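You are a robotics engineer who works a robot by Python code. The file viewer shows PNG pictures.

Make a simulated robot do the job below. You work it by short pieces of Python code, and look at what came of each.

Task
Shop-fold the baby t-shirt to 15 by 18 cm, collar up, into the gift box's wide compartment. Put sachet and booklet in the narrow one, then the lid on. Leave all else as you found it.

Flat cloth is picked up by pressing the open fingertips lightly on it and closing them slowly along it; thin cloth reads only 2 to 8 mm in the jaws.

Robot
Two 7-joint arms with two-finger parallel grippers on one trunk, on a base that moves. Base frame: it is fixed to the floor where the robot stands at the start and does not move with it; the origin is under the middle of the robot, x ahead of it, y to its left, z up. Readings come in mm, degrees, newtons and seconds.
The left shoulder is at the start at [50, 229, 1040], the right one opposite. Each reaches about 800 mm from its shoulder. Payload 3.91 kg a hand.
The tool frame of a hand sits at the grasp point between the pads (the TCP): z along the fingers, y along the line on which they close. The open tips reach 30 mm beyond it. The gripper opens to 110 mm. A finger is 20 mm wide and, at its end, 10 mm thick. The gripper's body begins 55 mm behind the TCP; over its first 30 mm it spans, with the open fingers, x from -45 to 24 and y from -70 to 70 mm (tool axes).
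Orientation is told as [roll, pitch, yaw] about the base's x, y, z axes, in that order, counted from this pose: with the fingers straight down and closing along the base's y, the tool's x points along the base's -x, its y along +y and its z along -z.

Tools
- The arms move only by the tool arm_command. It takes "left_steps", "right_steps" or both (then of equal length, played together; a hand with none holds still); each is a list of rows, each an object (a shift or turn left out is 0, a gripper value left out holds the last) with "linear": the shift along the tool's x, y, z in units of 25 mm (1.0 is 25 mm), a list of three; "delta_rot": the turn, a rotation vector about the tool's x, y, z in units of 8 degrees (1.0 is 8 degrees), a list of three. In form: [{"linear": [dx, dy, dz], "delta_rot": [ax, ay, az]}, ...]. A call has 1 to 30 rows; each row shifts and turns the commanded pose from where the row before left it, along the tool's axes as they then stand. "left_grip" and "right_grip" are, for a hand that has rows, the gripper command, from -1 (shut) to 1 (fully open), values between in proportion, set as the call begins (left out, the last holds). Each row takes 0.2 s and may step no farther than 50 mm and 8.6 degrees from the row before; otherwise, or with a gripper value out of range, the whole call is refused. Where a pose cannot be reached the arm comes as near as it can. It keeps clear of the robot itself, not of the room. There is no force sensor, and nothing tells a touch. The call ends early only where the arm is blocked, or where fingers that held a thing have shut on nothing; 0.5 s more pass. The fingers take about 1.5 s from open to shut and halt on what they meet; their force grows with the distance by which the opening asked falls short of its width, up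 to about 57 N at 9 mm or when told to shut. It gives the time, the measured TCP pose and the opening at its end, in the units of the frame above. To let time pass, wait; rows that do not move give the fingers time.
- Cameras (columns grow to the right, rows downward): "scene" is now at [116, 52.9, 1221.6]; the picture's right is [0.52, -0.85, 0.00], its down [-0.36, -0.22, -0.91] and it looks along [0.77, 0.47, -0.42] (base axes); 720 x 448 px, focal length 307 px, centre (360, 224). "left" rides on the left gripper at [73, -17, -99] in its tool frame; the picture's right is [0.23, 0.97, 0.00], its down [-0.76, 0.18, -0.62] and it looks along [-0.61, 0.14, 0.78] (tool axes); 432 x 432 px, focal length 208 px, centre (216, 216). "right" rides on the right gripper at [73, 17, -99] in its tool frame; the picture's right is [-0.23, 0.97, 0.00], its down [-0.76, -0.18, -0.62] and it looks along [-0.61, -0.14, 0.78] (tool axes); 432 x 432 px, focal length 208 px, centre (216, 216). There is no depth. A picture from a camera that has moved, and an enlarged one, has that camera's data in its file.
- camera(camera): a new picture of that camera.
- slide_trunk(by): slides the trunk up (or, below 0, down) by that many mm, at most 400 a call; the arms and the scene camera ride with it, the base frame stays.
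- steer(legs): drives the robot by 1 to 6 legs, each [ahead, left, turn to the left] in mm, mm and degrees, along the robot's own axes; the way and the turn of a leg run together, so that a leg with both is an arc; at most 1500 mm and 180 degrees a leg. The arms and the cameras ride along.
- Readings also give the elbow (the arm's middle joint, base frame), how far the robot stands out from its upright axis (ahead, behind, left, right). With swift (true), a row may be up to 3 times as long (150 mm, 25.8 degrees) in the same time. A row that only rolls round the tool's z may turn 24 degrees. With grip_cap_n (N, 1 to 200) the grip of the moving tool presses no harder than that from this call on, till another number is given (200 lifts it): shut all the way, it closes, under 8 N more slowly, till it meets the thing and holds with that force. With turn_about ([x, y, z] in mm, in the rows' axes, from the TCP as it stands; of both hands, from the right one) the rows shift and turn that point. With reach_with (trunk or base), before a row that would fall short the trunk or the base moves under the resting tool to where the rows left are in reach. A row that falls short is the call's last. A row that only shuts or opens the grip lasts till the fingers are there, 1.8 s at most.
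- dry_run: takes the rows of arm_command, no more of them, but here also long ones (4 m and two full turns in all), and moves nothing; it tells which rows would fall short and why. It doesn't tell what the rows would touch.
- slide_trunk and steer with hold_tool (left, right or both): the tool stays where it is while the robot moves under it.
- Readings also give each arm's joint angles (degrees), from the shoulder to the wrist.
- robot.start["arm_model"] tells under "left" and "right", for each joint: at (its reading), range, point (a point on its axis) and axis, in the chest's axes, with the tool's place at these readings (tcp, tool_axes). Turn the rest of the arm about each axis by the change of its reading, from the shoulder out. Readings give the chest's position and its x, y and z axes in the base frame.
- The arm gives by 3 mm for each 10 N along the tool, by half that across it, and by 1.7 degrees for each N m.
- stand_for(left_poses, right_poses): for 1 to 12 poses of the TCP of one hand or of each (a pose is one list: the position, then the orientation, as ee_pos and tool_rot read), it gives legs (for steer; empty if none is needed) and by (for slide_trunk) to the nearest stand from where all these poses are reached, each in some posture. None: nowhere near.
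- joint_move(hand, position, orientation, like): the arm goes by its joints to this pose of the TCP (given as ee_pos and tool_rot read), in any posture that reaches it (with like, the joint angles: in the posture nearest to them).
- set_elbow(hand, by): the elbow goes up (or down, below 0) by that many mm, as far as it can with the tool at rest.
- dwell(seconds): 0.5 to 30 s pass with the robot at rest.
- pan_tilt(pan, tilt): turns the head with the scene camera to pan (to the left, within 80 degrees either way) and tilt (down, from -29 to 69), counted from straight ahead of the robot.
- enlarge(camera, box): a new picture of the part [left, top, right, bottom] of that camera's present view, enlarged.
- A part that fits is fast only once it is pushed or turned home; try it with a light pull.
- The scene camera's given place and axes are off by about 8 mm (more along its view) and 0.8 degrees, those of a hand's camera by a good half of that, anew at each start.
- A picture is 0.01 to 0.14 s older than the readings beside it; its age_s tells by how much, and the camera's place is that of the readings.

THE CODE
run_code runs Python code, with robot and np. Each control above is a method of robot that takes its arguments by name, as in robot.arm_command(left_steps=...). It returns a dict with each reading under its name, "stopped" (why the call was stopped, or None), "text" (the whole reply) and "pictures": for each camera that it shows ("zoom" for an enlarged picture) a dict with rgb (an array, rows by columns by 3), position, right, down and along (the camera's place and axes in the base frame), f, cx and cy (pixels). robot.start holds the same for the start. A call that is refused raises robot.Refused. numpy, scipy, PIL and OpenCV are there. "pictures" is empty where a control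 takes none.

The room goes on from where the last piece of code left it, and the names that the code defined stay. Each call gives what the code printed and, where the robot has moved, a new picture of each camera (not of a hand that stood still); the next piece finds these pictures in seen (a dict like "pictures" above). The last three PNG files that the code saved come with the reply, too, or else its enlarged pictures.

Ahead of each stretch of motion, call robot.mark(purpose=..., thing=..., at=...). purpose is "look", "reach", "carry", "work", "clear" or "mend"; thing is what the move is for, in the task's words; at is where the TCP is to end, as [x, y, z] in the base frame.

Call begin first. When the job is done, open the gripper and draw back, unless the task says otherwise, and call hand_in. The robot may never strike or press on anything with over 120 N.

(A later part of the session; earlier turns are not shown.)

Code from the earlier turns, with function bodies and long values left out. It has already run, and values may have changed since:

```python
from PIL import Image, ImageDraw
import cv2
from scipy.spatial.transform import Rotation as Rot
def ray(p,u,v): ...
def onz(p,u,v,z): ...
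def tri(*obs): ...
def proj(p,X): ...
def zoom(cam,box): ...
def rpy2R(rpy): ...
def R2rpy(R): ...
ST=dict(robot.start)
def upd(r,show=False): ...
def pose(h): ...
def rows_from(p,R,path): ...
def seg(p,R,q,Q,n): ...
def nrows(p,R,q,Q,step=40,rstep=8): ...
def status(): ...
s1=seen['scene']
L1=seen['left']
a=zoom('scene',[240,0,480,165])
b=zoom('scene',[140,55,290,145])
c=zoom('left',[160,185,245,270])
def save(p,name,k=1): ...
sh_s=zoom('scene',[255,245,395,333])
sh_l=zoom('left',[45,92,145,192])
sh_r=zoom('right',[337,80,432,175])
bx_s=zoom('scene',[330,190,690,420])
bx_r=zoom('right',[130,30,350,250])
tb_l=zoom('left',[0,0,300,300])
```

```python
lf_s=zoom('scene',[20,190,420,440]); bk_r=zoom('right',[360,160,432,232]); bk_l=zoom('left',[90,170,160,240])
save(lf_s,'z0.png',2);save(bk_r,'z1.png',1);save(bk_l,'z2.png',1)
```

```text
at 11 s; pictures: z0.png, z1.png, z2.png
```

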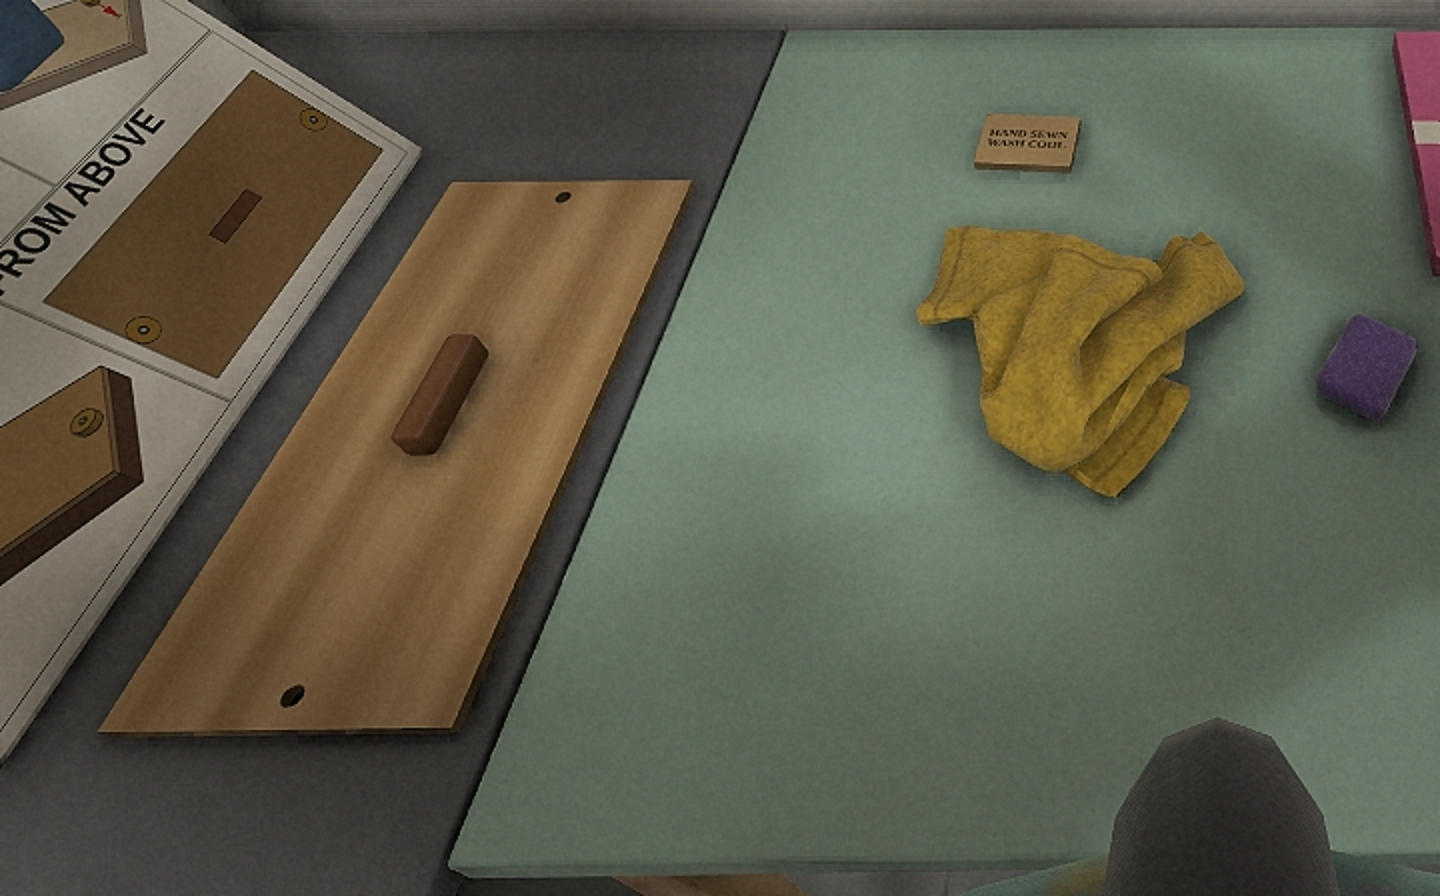

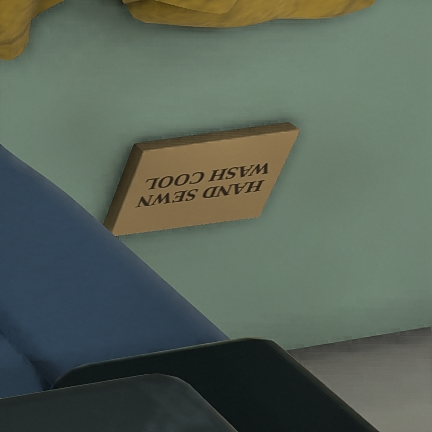

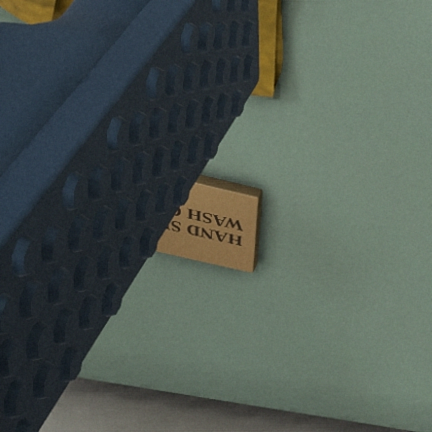

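```python
from scipy.optimize import least_squares
WO=np.array([266.5,160.7,0]);WH=17.7;RW=Rot.from_euler('z',WH,degrees=True).as_matrix()
def toW(X): return RW.T@(np.array(X,float)-WO)
def toB(X): return RW@np.array(X,float)+WO
def camW(p):
    Rc=RW.T@np.array([p['right'],p['down'],p['along']],float).T
    U,_,Vt=np.linalg.svd(Rc); return toW(p['position']),U@Vt
OBS=[]
def add(p,cam,grp,k,d):
    for n,(u,v) in d.items(): OBS.append((n,p,cam,grp,(u+.5)/k-.5,(v+.5)/k-.5))
add(bx_s,'scene','s2',2,dict(bNL=(634,776),bNR=(1203,772),bFR=(888,239),bFL=(485,242),b0NL=(567,853),dR=(907,401),lFL=(325,35),lFR=(693,34),lNL=(367,280),l0NL=(367,299),rLF=(343,132),rLN=(347,156),rRF=(744,130),rRN=(757,154),rFL=(494,33),rFR=(525,33)))
add(bx_r,'right','r2',2,dict(bNL=(621,33),bNR=(113,182),bFR=(277,666),bFL=(628,596),dR=(253,531),tNR=(96,119),lFL=(653,805),lFR=(343,854),rLN=(655,692),rLF=(655,715),rRN=(313,755),rRF=(319,773),rFL=(508,829),rFR=(483,834)))
add(tb_l,'left','l2',2,dict(tNL=(637,136),tFL=(527,700),wNR=(645,237),wNL=(849,294),wFL=(708,630),wFR=(565,603),hN=(742,287),hF=(640,607),lFL=(78,624),rLN=(41,528),rLF=(48,549),lNL=(2,428)))
add(lf_s,'scene','s2',2,dict(tNL=(450,862),tFL=(786,30),wNR=(454,727),wNL=(99,731),wFL=(451,183),wFR=(691,180),hN=(292,696),hF=(563,197),kFL=(987,114),kFR=(1080,117),kNR=(1072,166),kNL=(975,163)))
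add(bk_r,'right','r2',1,dict(kNL=(298,129),kNR=(143,151),kFR=(112,235),kFL=(260,217)))
add(bk_l,'left','l2',1,dict(kNL=(259,197),kFL=(253,272)))
add(a,'scene','s1',1,dict(bNL=(267,335),bNR=(527,275),bFR=(415,92),bFL=(190,135),b0NL=(276,423),dR=(437,181),lNL=(152,198),lFL=(112,70),lFR=(344,31),l0NL=(156,215),tNR=(540,378)))
add(b,'scene','s1',1,dict(kFL=(108,62),kFR=(233,44),kNR=(236,95),kNL=(105,117)))
add(s1,'scene','s1',1,dict(tNL=(80,228),tFL=(96,57),hN=(24,212),hF=(45,106)))
add(c,'left','l1',2,dict(kNL=(683,741),kNR=(501,742)))
add(L1,'left','l1',1,dict(tNL=(287.5,146.5),hN=(324,166)))
add(sh_s,'scene','s2',2,dict(c1=(779,851),c2=(296,91),c3=(1018,98)))
add(sh_l,'left','l2',2,dict(c1=(281,85),c2=(773,808),c3=(208,681)))
add(sh_r,'right','r2',2,dict(c1=(494,104),c2=(777,735),c3=(163,839)))
CAL={k:np.zeros(6) for k in('scene','left','right')}
def corr(p,cam,x=None,g=None):
    o,Rc=camW(p); x=CAL[cam] if x is None else x
    o=o+Rc@x[3:]; Rc=Rc@Rot.from_rotvec(np.radians(x[:3])).as_matrix()
    if g is not None: o=o+g[3:]; Rc=Rot.from_rotvec(np.radians(g[:3])).as_matrix()@Rc
    return o,Rc
LEVEL=[['bNL','bNR','bFR','bFL'],['tNL','tFL','tNR','b0NL','l0NL'],['lFL','lFR','lNL','rLN','rLF','rRN','rRF','rFL','rFR'],['wNR','wNL','wFL','wFR','hN','hF'],['kFL','kFR','kNL','kNR']]
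def bundle(extra=None,verbose=True):
    names=sorted({o[0] for o in OBS}); grps=sorted({o[3] for o in OBS}); cams=['scene','left','right']
    X0=[]
    for n in names:
        X0.append(toW(tri(*[(o[1],o[4],o[5]) for o in OBS if o[0]==n])[0]) if sum(o[0]==n for o in OBS)>1 else toW(onz(*[(o[1],o[4],o[5]) for o in OBS if o[0]==n][0],800)))
    x0=np.concatenate([np.zeros(18+6*len(grps)),np.ravel(X0)])
    base=[camW(o[1]) for o in OBS]
    def unpack(x): return dict(zip(cams,x[:18].reshape(3,6))),dict(zip(grps,x[18:18+6*len(grps)].reshape(-1,6))),dict(zip(names,x[18+6*len(grps):].reshape(-1,3)))
    def res(x):
        C,G,P=unpack(x);r=[]
        CR={k:Rot.from_rotvec(np.radians(v[:3])).as_matrix() for k,v in C.items()};GR={k:Rot.from_rotvec(np.radians(v[:3])).as_matrix() for k,v in G.items()}
        for (n,p,cam,g,u,v),(o,Rc) in zip(OBS,base):
            o2=o+Rc@C[cam][3:]+G[g][3:];R2_=GR[g]@Rc@CR[cam];d=R2_.T@(P[n]-o2)
            sg=0.7+p['f']/1000
            r+=[(p['cx']+p['f']*d[0]/d[2]-u-.5)/sg,(p['cy']+p['f']*d[1]/d[2]-v-.5)/sg]
        r+=list(C['scene']/[.55,.55,.55,5,5,7])+list(C['left']/[.3,.3,.3,3,3,4])+list(C['right']/[.3,.3,.3,3,3,4])
        for g in grps: r+=list(G[g]/([.1,.1,.1,1,1,1] if g[0]=='s' else [.25,.25,.25,2.2,2.2,2.2]))
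        for L in LEVEL:
            z=np.array([P[n][2] for n in L if n in P]);r+=list((z-z.mean())/0.7)
        if extra: r+=list(extra(C,G,P))
        return np.array(r)
    so=least_squares(res,x0,loss='soft_l1');C,G,P=unpack(so.x)
    if verbose:
        for k in C: print(k,C[k])
        for k in G: print(k,G[k])
        for k in P: print(k,P[k],end='; ')
        rr=so.fun[:2*len(OBS)].reshape(-1,2);print('\nrms',np.sqrt((rr**2).mean()),[(OBS[i][0],OBS[i][3],rr[i]) for i in np.where(np.abs(rr).max(1)>2)[0]])
    return C,G,P
C,G,P=bundle(); CAL=C
```

```text
scene [-0.1   0.69  0.41 -2.14 -0.82  9.48]
left [ 0.02 -0.02 -0.2   0.07 -0.65 -2.15]
right [-0.02  0.23  0.16 -0.63  0.11  0.35]
l1 [-0.01  0.03 -0.01 -0.01 -0.09 -0.32]
l2 [-0.06 -0.03  0.1  -0.66 -0.02  0.57]
r2 [ 0.19 -0.05 -0.    0.03 -0.35 -0.05]
s1 [-0.01  0.04 -0.02 -0.03  0.12 -0.03]
s2 [ 0.01 -0.03  0.01  0.16 -0.03 -0.01]
b0NL [ 267.22 -188.64  799.34]; bFL [ 525.6  -190.01  897.38]; bFR [ 524.95 -403.32  897.34]; bNL [ 267.99 -188.94  897.55]; bNR [ 267.14 -403.04  897.37]; c1 [410.45  52.26 805.09]; c2 [601.49 175.98 806.72]; c3 [591.9    5.1  811.92]; dR [ 454.44 -400.96  853.6 ]; hF [634.32 446.26 805.67]; hN [313.07 446.99 805.62]; kFL [713.5  164.1  804.41]; kFR [708.2   95.07 804.32]; kNL [664.33 166.91 804.11]; kNR [659.36  97.29 804.47]; l0NL [ 563.1  -147.37  799.3 ]; lFL [ 788.06 -149.59  817.55]; lFR [ 785.43 -418.24  817.38]; lNL [ 563.51 -146.04  817.39]; rFL [ 788.18 -272.76  817.42]; rFR [ 788.45 -295.12  817.44]; rLF [ 688.78 -148.64  817.43]; rLN [ 665.94 -148.29  817.34]; rRF [ 686.19 -417.36  817.43]; rRN [ 665.02 -417.61  817.44]; tFL [817.06 343.17 799.29]; tNL [244.59 342.11 799.2 ]; tNR [ 243.16 -424.08  799.39]; wFL [647.99 529.41 805.59]; wFR [648.21 363.41 805.55]; wNL [298.95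 529.61 805.64]; wNR [298.82 363.02 805.51]; 
rms 0.3773809787380481 [('hN', 'l1', array([-0.58,  2.1 ]))]
at 11 s; pictures: none, as the robot has not moved
```

```python
np.set_printoptions(precision=1,suppress=True)
ZT=799.3
def rayW(p,cam,u,v,k=1):
    o,Rc=corr(p,cam); u=(u+.5)/k; v=(v+.5)/k
    d=Rc@np.array([(u-p['cx'])/p['f'],(v-p['cy'])/p['f'],1.]); return o,d/np.linalg.norm(d)
def onzW(p,cam,u,v,z,k=1):
    o,d=rayW(p,cam,u,v,k); return o+d*(z-o[2])/d[2]
def triW(*obs):
    A=np.zeros((3,3));b_=np.zeros(3);R=[]
    for ob in obs:
        o,d=rayW(*ob);M=np.eye(3)-np.outer(d,d);A+=M;b_+=M@o;R.append((o,M))
    x=np.linalg.solve(A,b_);return x,[round(float(np.linalg.norm(M@(x-o))),1) for o,M in R]
def projW(p,cam,X):
    o,Rc=corr(p,cam);d=(np.array(X,float)-o)@Rc
    return np.stack([p['cx']+p['f']*d[...,0]/d[...,2]-.5,p['cy']+p['f']*d[...,1]/d[...,2]-.5],-1)
def topview(p,cam,z=ZT+3,xr=(230,830),yr=(-200,400),res=0.6,grid=50):
    xs=np.arange(xr[1],xr[0],-res);ys=np.arange(yr[1],yr[0],-res)
    Y,X=np.meshgrid(ys,xs);uv=projW(p,cam,np.stack([X,Y,np.full_like(X,z)],-1)).astype(np.float32)
    im=Image.fromarray(cv2.remap(p['rgb'],uv[...,0],uv[...,1],cv2.INTER_CUBIC));d=ImageDraw.Draw(im,'RGBA')
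    if grid:
        for x in range(int(np.ceil(xr[0]/grid))*grid,xr[1],grid): r_=(xr[1]-x)/res;d.line([(0,r_),(im.width,r_)],fill=(255,255,255,60));d.text((2,r_-11),str(x),fill=(255,255,255,255))
        for y in range(int(np.ceil(yr[0]/grid))*grid,yr[1],grid): c_=(yr[1]-y)/res;d.line([(c_,0),(c_,im.height)],fill=(255,255,255,60));d.text((c_+2,2),str(y),fill=(255,255,255,255))
    return im
S_=lambda u,v:(sh_s,'scene',u,v,2);L_=lambda u,v:(sh_l,'left',u,v,2);R_=lambda u,v:(sh_r,'right',u,v,2)
print('A far corner',triW(S_(987,540),R_(243,440)))
print('B near corner',triW(S_(213,318),L_(783,594)),triW(S_(213,318),(c,'left',704,470,2)))
print('hem l',triW(S_(640,108),R_(553,748)),'hem r',triW(S_(908,218),R_(305,693),L_(238,590)))
print('right lobe',triW(S_(1138,255),R_(67,730),L_(93,535)))
print('peak',triW(S_(690,690),R_(600,185)),triW(S_(400,565),L_(545,378)))
topview(sh_s,'scene',z=810,xr=(380,640),yr=(-60,240),res=0.3).save('z0.png')
topview(lf_s,'scene',z=803).save('z1.png')
```

```text
A far corner (array([481.4,  12. , 798. ]), [0.8, 0.8])
B near corner (array([522.4, 181. , 818. ]), [4.4, 4.4]) (array([532.3, 181.8, 804.4]), [4.5, 4.5])
hem l (array([572.4,  89.9, 833. ]), [0.2, 0.2]) hem r (array([548.1,  28.3, 822.9]), [1.4, 2.6, 2.0])
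right lobe (array([553.4, -23.5, 802.2]), [1.6, 0.9, 0.9])
peak (array([431.1,  68.8, 822.7]), [3.2, 3.2]) (array([457.6, 127. , 836.1]), [2.2, 2.2])
at 11 s; pictures: z0.png, z1.png
```

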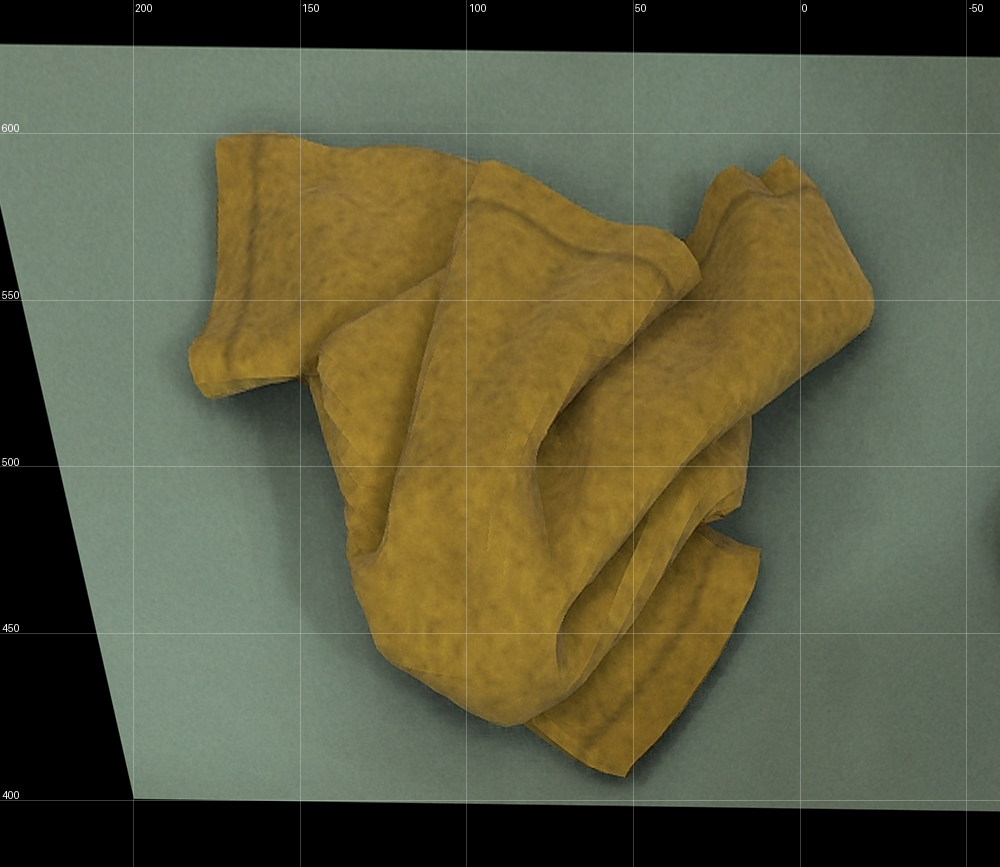

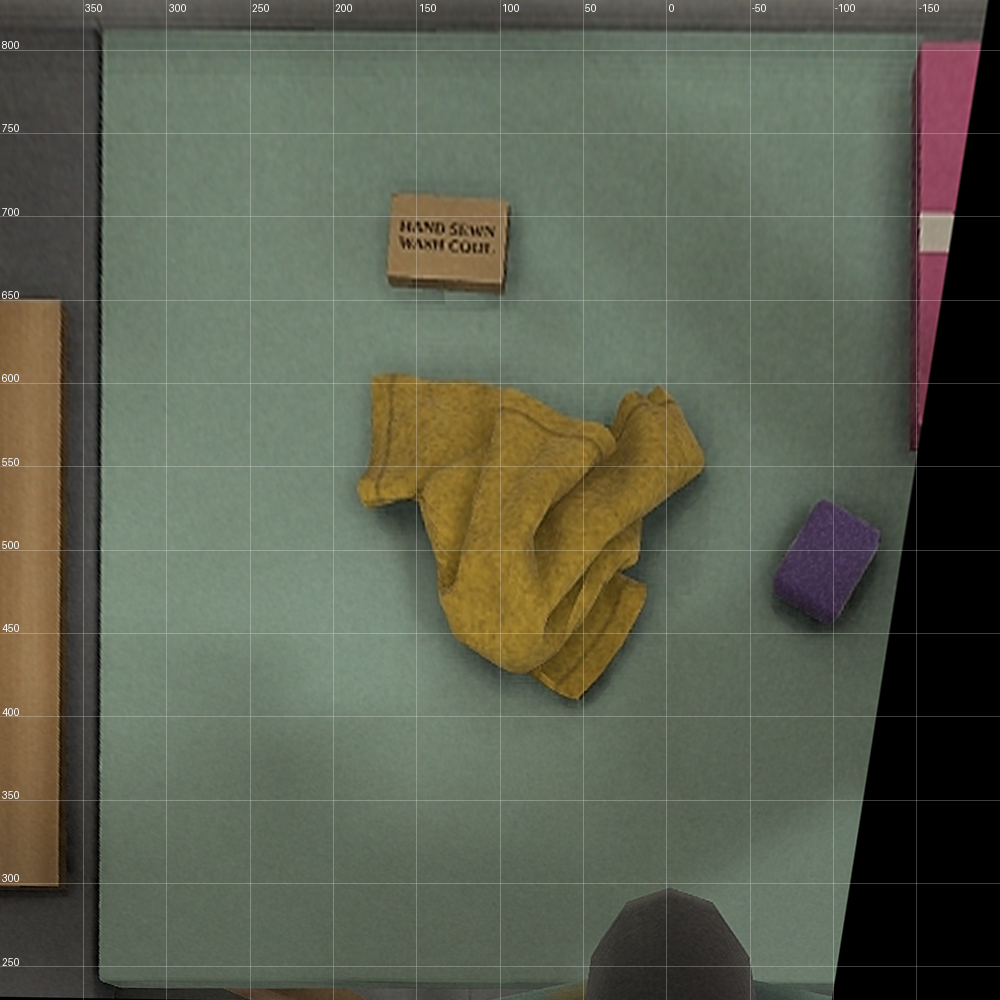

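```python
AM=robot.start['arm_model']
def fk(h,q,pts=False):
    m=AM[h];R=np.eye(3);t=np.zeros(3);Ps=[];Ax=[]
    for i in range(7):
        ax=np.array(m['axis'][i]);ax=ax/np.linalg.norm(ax);pt=np.array(m['point'][i])
        Ps.append(R@pt+t);Ax.append(R@ax)
        Ri=Rot.from_rotvec(ax*np.radians(q[i]-m['at'][i])).as_matrix()
        t=t+R@(pt-Ri@pt);R=R@Ri
    p=R@np.array(m['tcp'])+t;Rt=R@np.array(m['tool_axes']).T
    return (p,Rt,np.array(Ps),np.array(Ax)) if pts else (p,Rt)
def poseW(h):
    p,R=pose(h);return toW(p),RW.T@R
def chestW(): return toW(ST['chest position'])
def ik(h,p,R,q0,ch,w=0.02):
    lo,hi=np.array(AM[h]['range']).T;q0=np.clip(q0,lo+.01,hi-.01)
    def f(q):
        a_,B=fk(h,q);return np.r_[a_+ch-p,np.degrees(Rot.from_matrix(B.T@R).as_rotvec())*3,(q-q0)*w]
    so=least_squares(f,q0,bounds=(lo,hi));return so.x,np.abs(so.fun[:6]).max()
CMD={h:poseW(h) for h in('left','right')}
def path_for(h,wps,ns):
    p,R=CMD[h];out=[]
    for (q,rpy),n in zip(wps,ns):
        Q=rpy if np.shape(rpy)==(3,3) else rpy2R(rpy);q=np.array(q,float);out+=seg(p,R,q,Q,n);p,R=q,Q
    return out
def plan(left=None,right=None,n=None,step=40,rstep=8):
    H={h:w for h,w in(('left',left),('right',right)) if w}
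    if n is None:
        n=[]
        for i in range(len(next(iter(H.values())))):
            k=1
            for h,w in H.items():
                f=lambda r:r if np.shape(r)==(3,3) else rpy2R(r)
                p,R=CMD[h] if i==0 else (np.array(w[i-1][0],float),f(w[i-1][1]))
                k=max(k,nrows(p,R,np.array(w[i][0],float),f(w[i][1]),step,rstep))
            n.append(k)
    return {h:path_for(h,w,n) for h,w in H.items()}
def dry(PL):
    return robot.dry_run(**{h+'_steps':rows_from(*CMD[h],pa) for h,pa in PL.items()})['text']
def gv(mm): return float(np.clip(mm/55-1,-1,1))
def stat():
    for h in('left','right'):
        p,R=poseW(h);print(h,'pos',p,'rpy',R2rpy(R),'err',p-CMD[h][0],'w',ST[h+'_width'],'elb',toW(ST[h+'_elbow']),'j',ST[h+'_joint angles'])
    print('chest',chestW(),'t',ST['time'])
def run(PL,lg=None,rg=None,quiet=False,**kw):
    N=len(next(iter(PL.values())))
    for i0 in range(0,N,30):
        args={h+'_steps':rows_from(*CMD[h],pa[i0:i0+30]) for h,pa in PL.items()}
        if lg is not None: args['left_grip']=gv(lg)
        if rg is not None: args['right_grip']=gv(rg)
        r=upd(robot.arm_command(**args,**kw))
        for h,pa in PL.items(): CMD[h]=pa[i0:i0+30][-1]
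        if r.get('stopped'):
            print(r['text'])
            for h in PL: CMD[h]=poseW(h)
            break
    if not quiet: stat()
    return r
def trunk(by,**kw):
    r=upd(robot.slide_trunk(by=by,**kw))
    for h in CMD: CMD[h]=poseW(h)
    return r
def mark(purpose,thing,at): robot.mark(purpose=purpose,thing=thing,at=[float(round(x)) for x in toB(at)])
def sim(PL,ch=None):
    ch=chestW() if ch is None else ch
    for h,pa in PL.items():
        q=np.array(ST[h+'_joint angles'],float);worst=0
        for p,R in pa:
            q,e=ik(h,p,R,q,ch);worst=max(worst,e)
        print(h,'end q',q,'worst',round(worst,1),'elbow',fk(h,q,True)[2][3]+ch)
stat()
PL=plan(left=[([592,158,900],[0,0,-90])],right=[([423,58,900],[0,0,61])])
print(dry(PL)); sim(PL); sim(PL,np.array([0,0,1160.]))
```

```text
left pos [ 329.   350.3 1232.4] rpy [0.5 0.2 0. ] err [0. 0. 0.] w 109.9 elb [  73.5  500.8 1388. ] j [-1.4, 117.1, 22.3, 116.8, 123.1, -94.9, 33.8]
right pos [ 330.2 -320.9 1221. ] rpy [ 0.   0.1 -0.1] err [0. 0. 0.] w 109.9 elb [ 149.7 -521.9 1277.9] j [107.5, 73.5, -74.5, 119.9, -67.9, 114.8, -127.9]
chest [   0.3   -0.7 1241. ] t 10.6
left hand would fall short: row 9, 10, 11, 12, 13 (row 9: joint 1, 2 at its end (1 is at the shoulder); short by 5.0 mm and 1.0 degrees; another posture of the arm reaches the last pose; with reach_with the robot looks for a place from which the rows are in reach)
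left end q [-66.  147.   34.1  94.5 109.7 -29.9 -44.9] worst 63.4 elbow [ 300.2  387.7 1334.1]
right end q [  74.8    2.9  -98.8   79.6 -103.5   78.1 -161.8] worst 0.0 elbow [ 349.2 -225.7 1156.5]
left end q [-66.  147.   43.9  89.7 111.9 -43.8 -47. ] worst 42.3 elbow [ 300.3  386.2 1255.6]
right end q [  90.1    3.5 -102.9   85.3  -88.8   77.2 -159.4] worst 0.0 elbow [ 360.6 -228.5 1156.2]
at 11 s; pictures: scene
```

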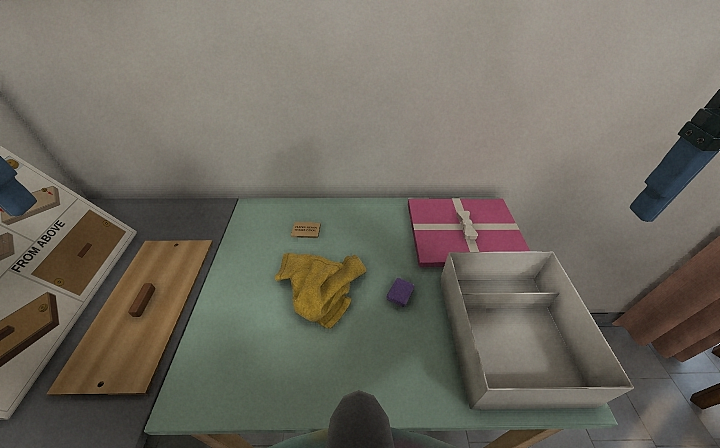

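```python
rng=np.random.default_rng(0)
def sols(h,p,rpy,ch,N=40):
    lo,hi=np.array(AM[h]['range']).T;out=[]
    for i in range(N):
        q,e=ik(h,np.array(p,float),rpy2R(rpy),rng.uniform(lo,hi),ch,w=0.003)
        if e<1: out.append((np.round(q),fk(h,q,True)[2][3]+ch))
    return sorted(out,key=lambda t:(np.sign(t[0][5]),t[0][0]))
ch=np.array([0,0,1160.])
for q,e in sols('left',[592,158,900],[0,0,-90],ch): print('L',q,e)
for q,e in sols('right',[423,58,900],[0,0,61],ch): print('R',q,e)
```

```text
L [  55.    2.  -20.   59.   19. -111.  -73.] [315.9 235.5 999.6]
L [  57.    7.  -29.   59.   30. -109.  -68.] [ 319.9  256.7 1008.7]
L [  57.  -23.   29.   59.  -38. -107. -101.] [ 302.8  116.7 1018.7]
L [ 68.  18. -59.  59.  59. -98. -57.] [ 332.7  306.6 1057.3]
L [ 81.  21. -86.  59.  83. -86. -53.] [ 342.3  323.7 1114.2]
L [ 54. -13.   9.  59. 164. 112.  90.] [306.  161.  997.6]
L [  55.    1.  -17.   59. -164.  112.  105.] [314.8 228.7 997.6]
L [  55.    1.  -17.   59. -164.  112.  105.] [314.8 228.7 997.6]
L [ 57. -23.  29.  59. 142. 107.  79.] [ 302.9  116.7 1018.8]
L [ 84.  21. -92.  59. -93.  83. 128.] [ 343.9  323.8 1126. ]
L [ 107.    9. -147.   59.  -41.   59.  117.] [ 349.9  264.6 1232.8]
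L [ 107.    9. -147.   59.  -41.   59.  117.] [ 349.9  264.6 1232.8]
R [  51.   -4.  -56.   85.   43. -115.    5.] [ 297.6 -190.5  976.4]
R [  51.   -4.  -56.   85.   43. -115.    5.] [ 297.6 -190.5  976.4]
R [  51.   -4.  -56.   85.   43. -115.    5.] [ 297.6 -190.5  976.4]
R [ 76.   5. -86.  85.  76. -92.  19.] [ 351.8 -234.  1086.6]
R [ 107.   -4. -123.   85.  112.  -59.   17.] [ 348.6 -193.1 1237.5]
R [  96.    2. -110.   85.  -82.   71. -160.] [ 359.6 -220.6 1183.6]
R [  98.    1. -112.   85.  -80.   69. -160.] [ 358.5 -216.5 1194.2]
R [ 104.   -2. -120.   85.  -71.   62. -162.] [ 352.  -200.1 1226.8]
R [ 114.   -9. -133.   85.  -54.   51. -169.] [ 332.6 -164.1 1271.3]
R [ 116.  -12. -136.   85.  -49.   48. -172.] [ 325.9 -153.  1280.8]
at 11 s; pictures: none, as the robot has not moved
```

```python
ch=chestW()
tg={'left':([588,160,1090],[0,0,-90],[85,21,-88,59,85,-84,-53]),'right':([423,50,1090],[0,0,61],[92,3,-100,85,90,-80,20])}
QT={}
for h,(p,rpy,like) in tg.items():
    q1,e=ik(h,np.array(p,float),rpy2R(rpy),np.array(like,float),ch);q0=np.array(ST[h+'_joint angles']);QT[h]=q1
    print(h,q1,e)
    for t in np.linspace(0,1,9):
        a_,B,Ps,_=fk(h,q0+(q1-q0)*t,True);print('  tcp',a_+ch,'z',np.round(B[:,2],2),'elb',Ps[3]+ch)
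```

```text
left [ 92.1  23.2 -86.1  62.   89.5 -95.1 -51.1] 0.0008784139211002184
  tcp [ 328.4  350.2 1232.3] z [-0.  0. -1.] elb [  72.5  500.8 1388.5]
  tcp [ 344.5  401.9 1212.4] z [ 0.1 -0.2 -1. ] elb [  54.6  526.4 1328.3]
  tcp [ 366.7  428.3 1171.7] z [ 0.1 -0.3 -0.9] elb [  62.1  537.8 1265.1]
  tcp [ 400.1  422.1 1123.4] z [ 0.1 -0.5 -0.9] elb [  93.9  534.3 1210. ]
  tcp [ 442.3  384.5 1081.6] z [ 0.  -0.5 -0.8] elb [ 144.3  516.3 1172.2]
  tcp [ 485.6  325.6 1055.7] z [-0.  -0.5 -0.8] elb [ 204.5  484.9 1158. ]
  tcp [ 524.   260.  1048.1] z [-0.1 -0.4 -0.9] elb [ 264.   442.  1169.1]
  tcp [ 556.9  201.9 1058.7] z [-0.1 -0.2 -1. ] elb [ 312.7  390.1 1203. ]
  tcp [ 588.  160. 1090.] z [ 0. -0. -1.] elb [ 342.9  332.  1253.4]
right [ 98.8   6.2 -93.4  87.7  98.9 -88.   20.1] 0.0009985593744659127
  tcp [ 330.4 -320.6 1220.7] z [-0.  0. -1.] elb [ 150.3 -521.5 1278.2]
  tcp [ 339.2 -188.8 1242.7] z [-0.1  0.5 -0.8] elb [ 191.2 -502.6 1287.3]
  tcp [ 346.2  -82.6 1308.5] z [-0.2  0.9 -0.5] elb [ 229.4 -477.9 1294. ]
  tcp [ 388.2  -13.3 1378.4] z [-0.1  1.  -0. ] elb [ 263.9 -447.8 1298.3]
  tcp [ 465.3   29.4 1402.8] z [0.2 1.  0.2] elb [ 294.  -413.  1300.2]
  tcp [ 539.6   58.6 1355.6] z [0.5 0.8 0.1] elb [ 318.9 -374.3 1299.8]
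  tcp [ 563.8   75.9 1253.8] z [ 0.6  0.7 -0.4] elb [ 338.  -332.5 1297.4]
  tcp [ 517.5   74.  1147.9] z [ 0.4  0.4 -0.8] elb [ 350.8 -288.4 1293.2]
  tcp [ 423.   50. 1090.] z [-0.  0. -1.] elb [ 357.1 -243.2 1287.5]
at 11 s; pictures: none, as the robot has not moved
```

```python
def jmove(h,p,rpy,like):
    R=RW@rpy2R(rpy)
    r=upd(robot.joint_move(hand=h,position=[float(x) for x in toB(p)],orientation=[float(x) for x in R2rpy(R)],like=[float(x) for x in like]))
    CMD[h]=poseW(h);return r
mark('reach','baby t-shirt',[588,160,990])
trunk(-80)
q1,e=ik('left',np.array([588,160,990.]),rpy2R([0,0,-90]),np.array([90,21,-92,60,88,-84,-53.]),chestW());print(q1,e)
r=jmove('left',[588,160,990],[0,0,-90],q1);print(r['text'])
PL=plan(left=[([592,158,895],[0,0,-90])],right=[([423,58,895],[0,0,-119])])
print(dry(PL));sim(PL)
```

```text
[ 92.6  23.4 -91.   62.4  92.1 -91.1 -51. ] 0.0007395655983373217
time: 15.9
left_ee_pos: [778.8, 492.5, 989.8]
left_tool_rot: [-0.1, 0.0, -72.4]
left_width: 109.9
left_joint angles: [90.9, 23.3, -88.1, 62.0, 89.7, -92.5, -51.3]
left_elbow: [492.1, 582.0, 1167.8]
right_ee_pos: [678.6, -44.6, 1140.5]
right_tool_rot: [0.0, 0.1, 17.6]
right_width: 109.9
right_joint angles: [107.4, 73.6, -74.7, 120.0, -68.1, 114.6, -128.0]
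right_elbow: [567.0, -291.1, 1199.0]
trunk travel left (down, up): [-381.0, 122.0]
robot x, y, heading: [265.9, 161.4, 17.7]
stands out: [660.0, 300.0, 400.0, 590.0]
chest position: [266.9, 159.9, 1162.6]
chest axes: [[0.953, 0.3031, -0.0001], [-0.3031, 0.953, 0.0], [0.0001, 0.0, 1.0]]
head pan, tilt: [-0.1, 45.0]
every row is in reach
left end q [ 82.3  21.4 -91.   58.5  85.9 -83.  -52.6] worst 0.0 elbow [ 343.3  322.7 1122.8]
right end q [ 84.1   4.2 -97.   84.8 -95.2  82.1  20.4] worst 0.0 elbow [ 358.8 -232.5 1128.3]
at 16 s; pictures: scene, right, left
```

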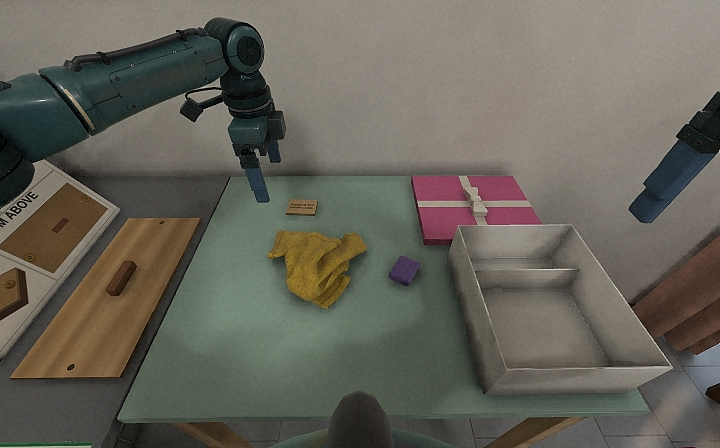

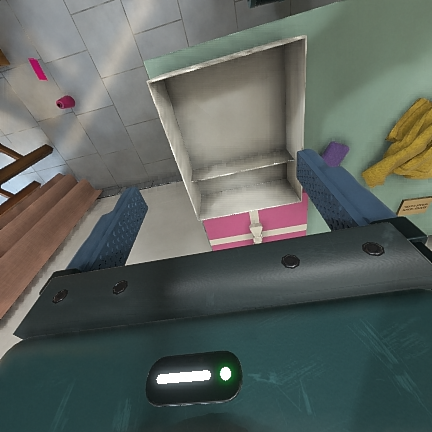

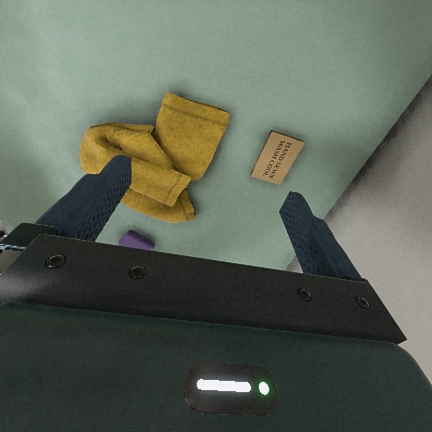

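```python
L3=seen['left'];s3=seen['scene']
z1=zoom('left',[70,70,250,250]);save(z1,'z0.png',2)
z2=zoom('scene',[255,220,385,315]);save(z2,'z1.png',2)
z3=zoom('right',[350,95,432,195]);save(z3,'z2.png',2)
print(triW(S_(296,91),(L3,'left',230,113)),onzW(L3,'left',230,113,805))
```

```text
(array([602.8, 177.7, 803.1]), [0.8, 0.8]) [602.1 178.8 805. ]
at 16 s; pictures: z0.png, z1.png, z2.png
```

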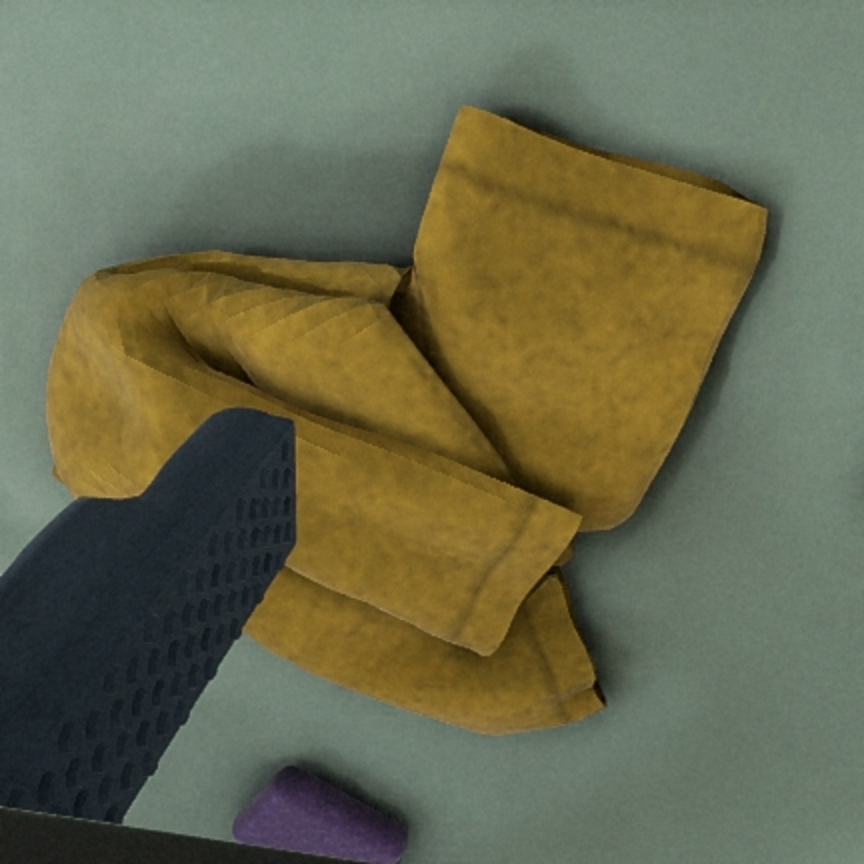

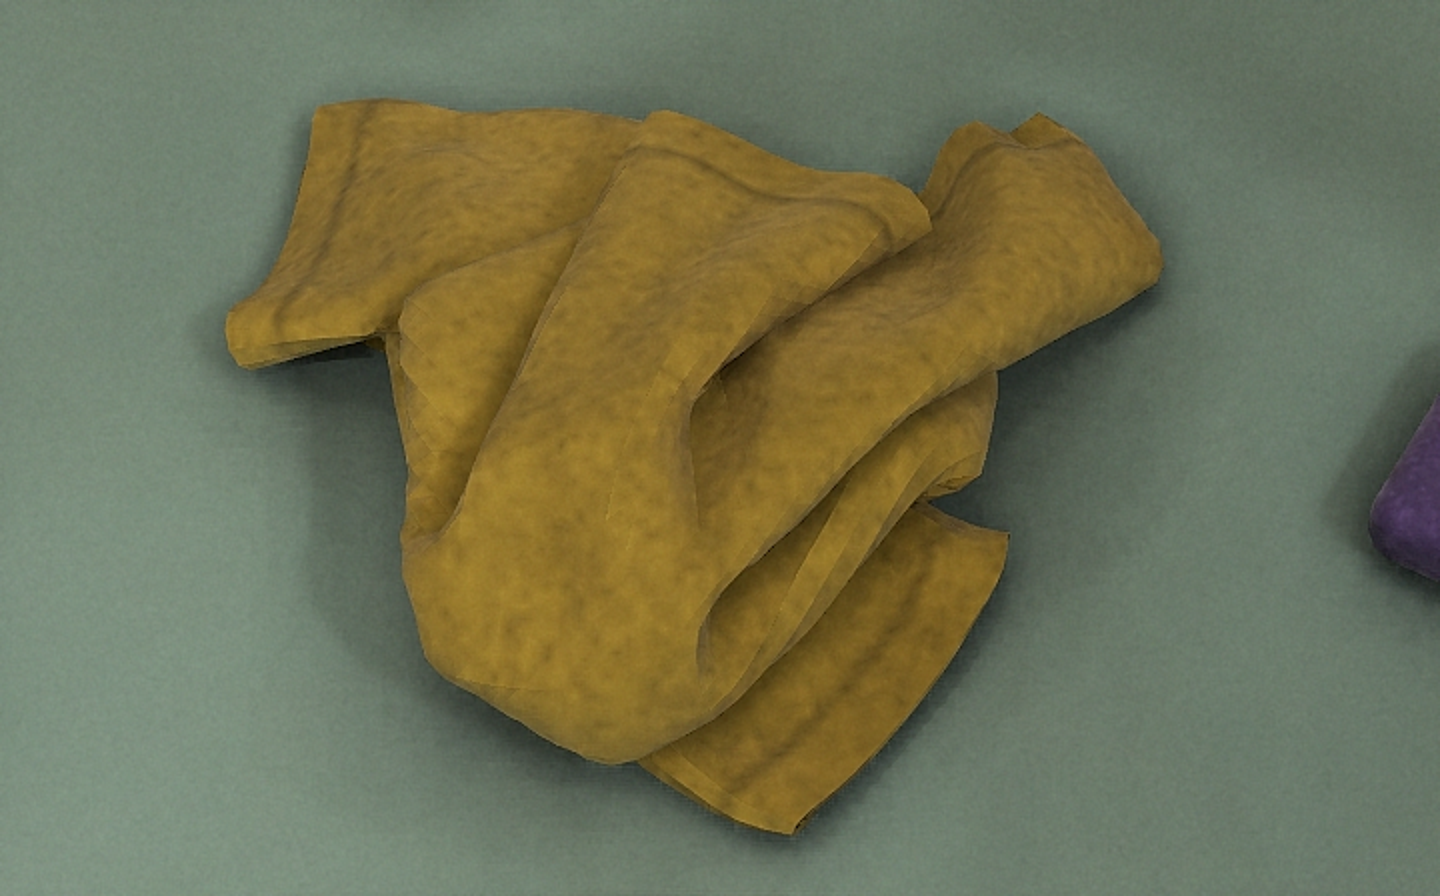

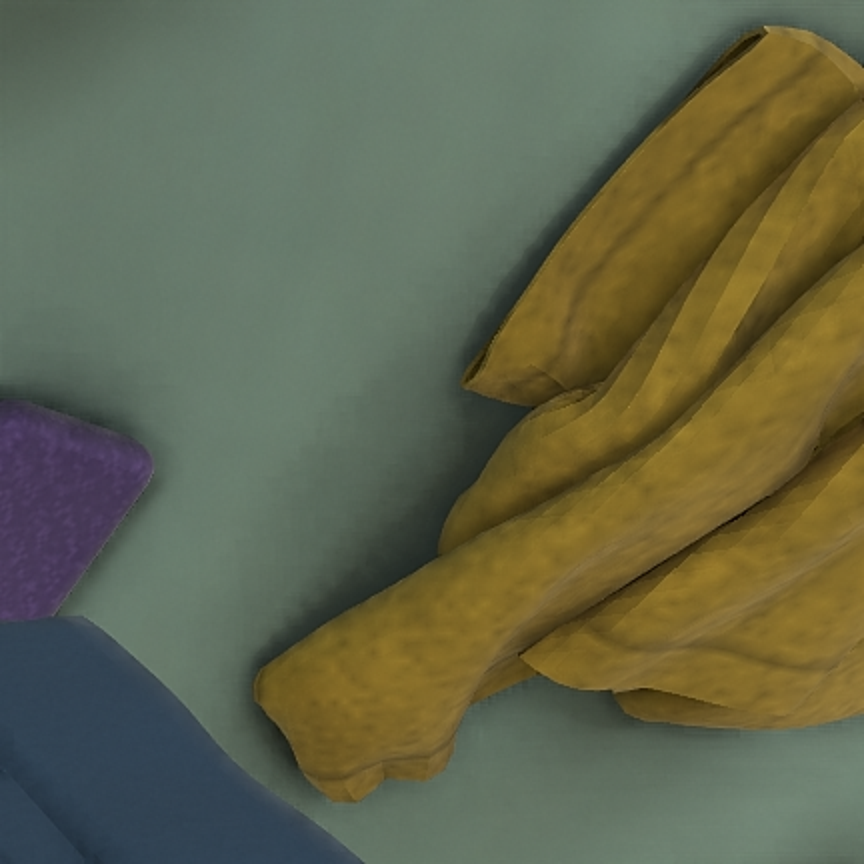

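```python
mark('reach','baby t-shirt',[593,158,850])
PL=plan(left=[([592,158,910],[0,0,-93]),([593,158,850],[0,0,-93])],right=[([420,52,915],[0,0,-117]),([422,58,850],[0,0,-117])])
run(PL,lg=46,rg=46)
```

```text
left pos [592.3 157.7 850.3] rpy [  0.    0.1 -93. ] err [-0.7 -0.3  0.3] w 45.6 elb [ 343.6  314.7 1101. ] j [78.7, 19.8, -92.5, 55.2, 84.7, -78.8, -56.8]
right pos [421.2  58.  849.3] rpy [   0.1   -0.3 -116.8] err [-0.8 -0.  -0.7] w 45.6 elb [ 356.5 -226.8 1107.1] j [81.0, 3.0, -101.2, 82.3, -97.5, 77.7, 17.8]
chest [   0.2   -0.7 1159.8] t 19.8
at 20 s; pictures: scene, right, left
```

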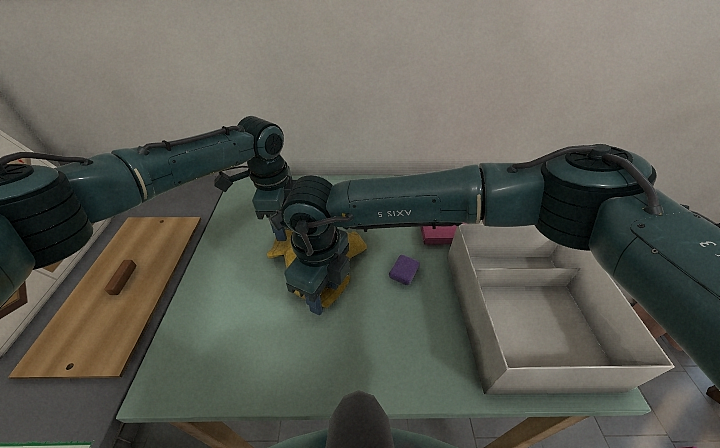

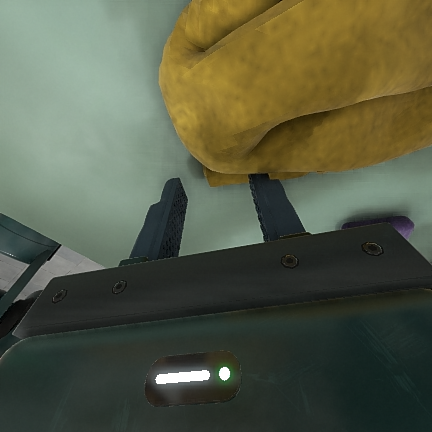

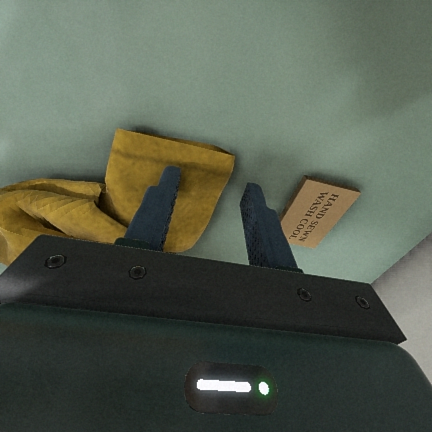

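```python
def tips(h,w=None,z=None):
    p,R=poseW(h);w=ST[h+'_width'] if w is None else w;out=[]
    for sg in(-1,1):
        c_=[p+R@np.array([x,sg*(w/2+y),30]) for x,y in((-10,0),(10,0),(10,10),(-10,10))]
        c_=np.array(c_)
        if z is not None: c_[:,2]=z
        out.append(c_)
    return out
def overlay(p,cam,polys,name,k=2,cols=None):
    im=Image.fromarray(p['rgb']).resize((p['rgb'].shape[1]*k,p['rgb'].shape[0]*k),Image.BICUBIC);d=ImageDraw.Draw(im)
    for i,po in enumerate(polys):
        uv=(projW(p,cam,np.array(po))+.5)*k;col=(cols[i] if cols else 'red')
        d.line([tuple(x) for x in uv]+[tuple(uv[0])],fill=col,width=1)
    im.save(name)
zl=zoom('left',[100,90,320,310]);zr=zoom('right',[130,90,330,290]);zs=zoom('scene',[250,220,400,320])
overlay(zl,'left',tips('left')+tips('left',z=802),'z0.png',cols=['red']*2+['cyan']*2)
overlay(zr,'right',tips('right')+tips('right',z=802),'z1.png',cols=['red']*2+['cyan']*2)
overlay(zs,'scene',tips('right')+tips('right',z=802)+tips('left'),'z2.png',cols=['red']*2+['cyan']*2+['red']*2)
```

```text
at 20 s; pictures: z0.png, z1.png, z2.png
```

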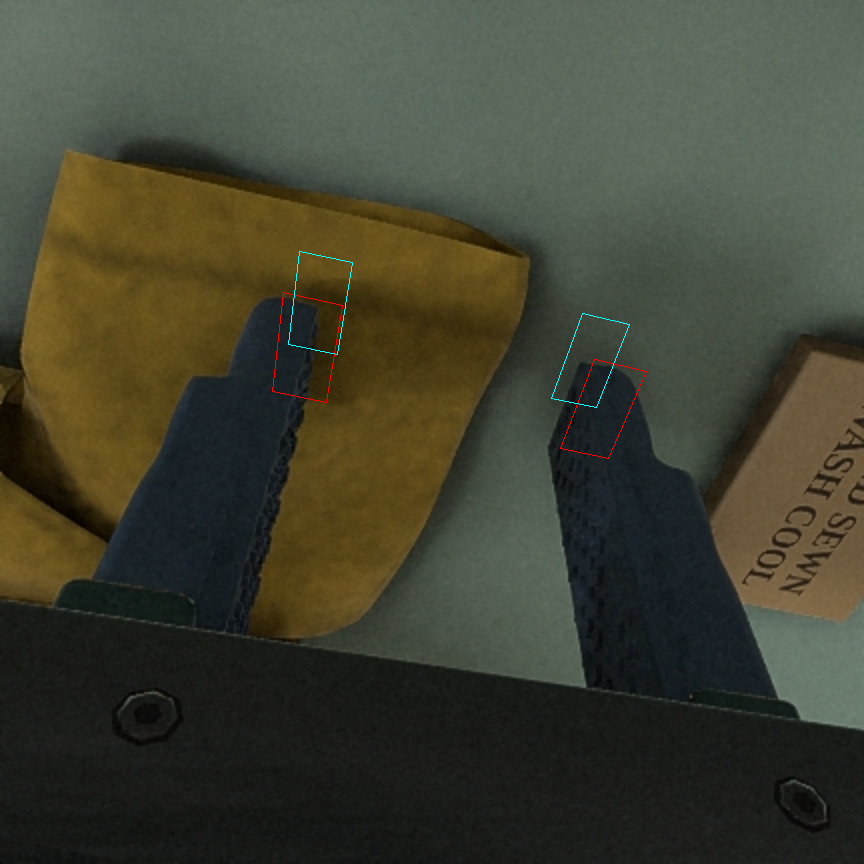

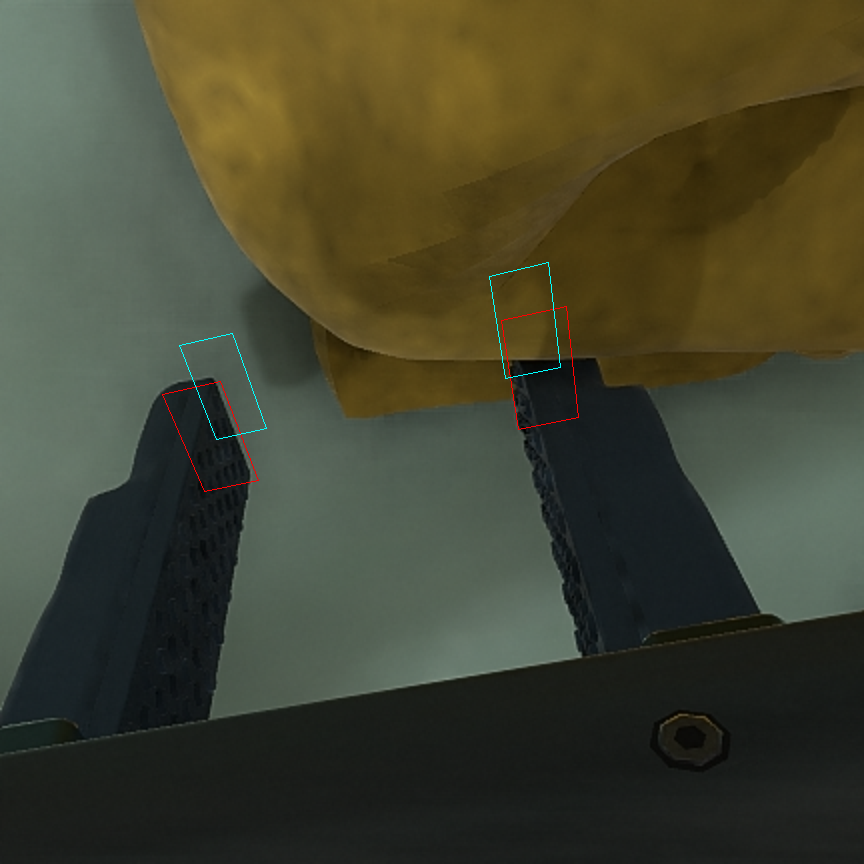

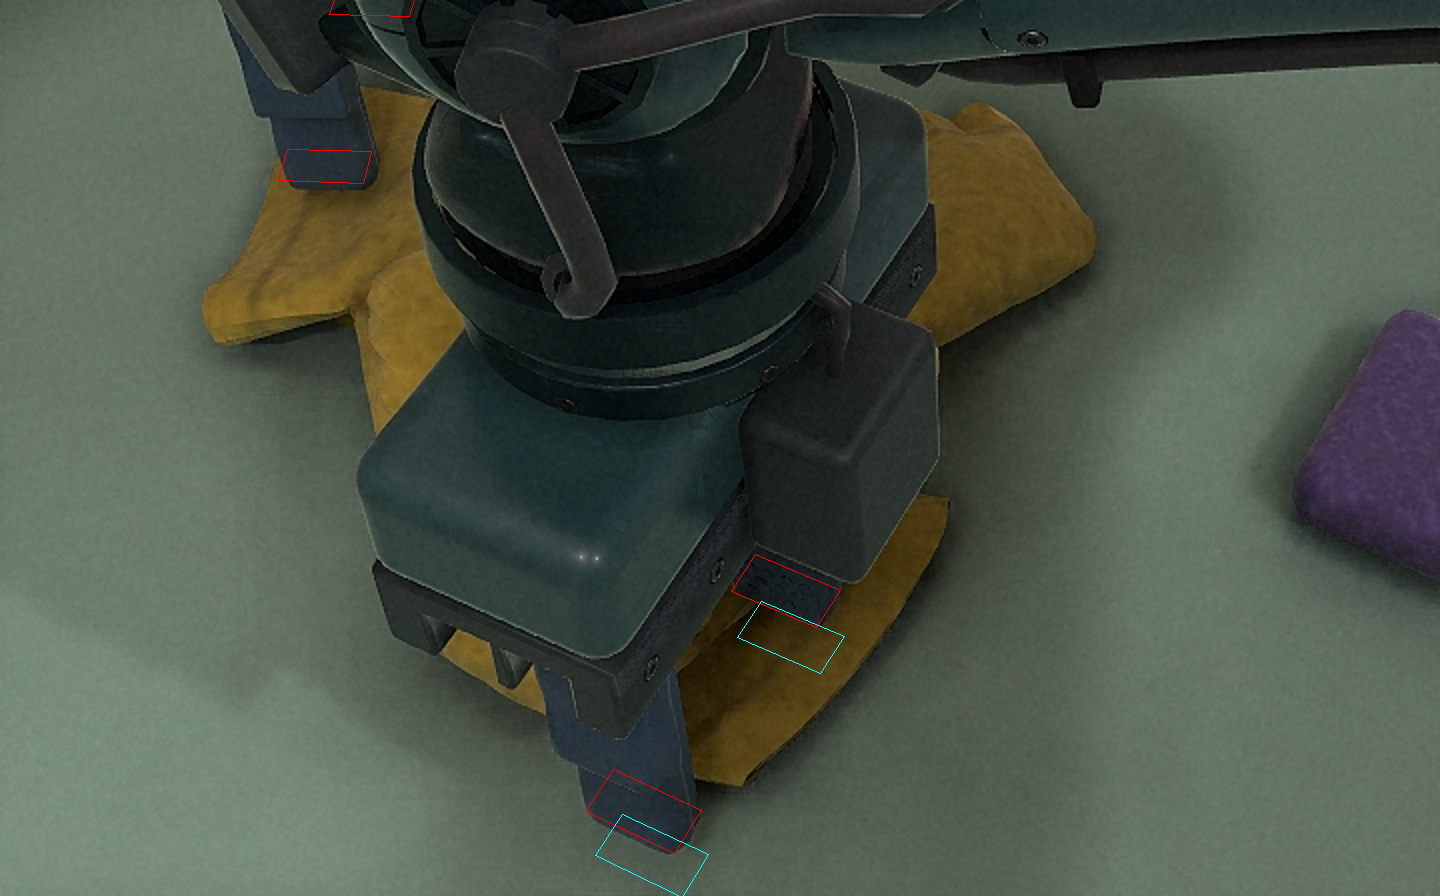

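```python
PL=plan(left=[([592,158,834],[0,0,-93]),([592,158,827],[0,0,-93])],right=[([421,54,834],[0,0,-117]),([421,54,827],[0,0,-117])],n=[2,2])
run(PL)
zl=zoom('left',[120,110,300,290]);zr=zoom('right',[130,110,310,290]);zs=zoom('scene',[250,220,400,320])
save(zl,'z0.png',2);save(zr,'z1.png',2);save(zs,'z2.png',1)
```

```text
left pos [592.1 157.3 833.6] rpy [  0.   0. -93.] err [ 0.1 -0.7  6.6] w 45.6 elb [ 342.6  308.7 1091. ] j [76.8, 18.7, -92.4, 52.7, 84.0, -77.3, -58.1]
right pos [421.2  54.1 830.8] rpy [   0.6   -0.2 -117. ] err [0.2 0.1 3.8] w 45.6 elb [ 354.3 -227.2 1098. ] j [79.2, 3.0, -102.6, 81.4, -99.4, 75.9, 17.7]
chest [  -1.3   -0.9 1159.9] t 21.1
at 22 s; pictures: scene, right, left, z0.png, z1.png, z2.png
```

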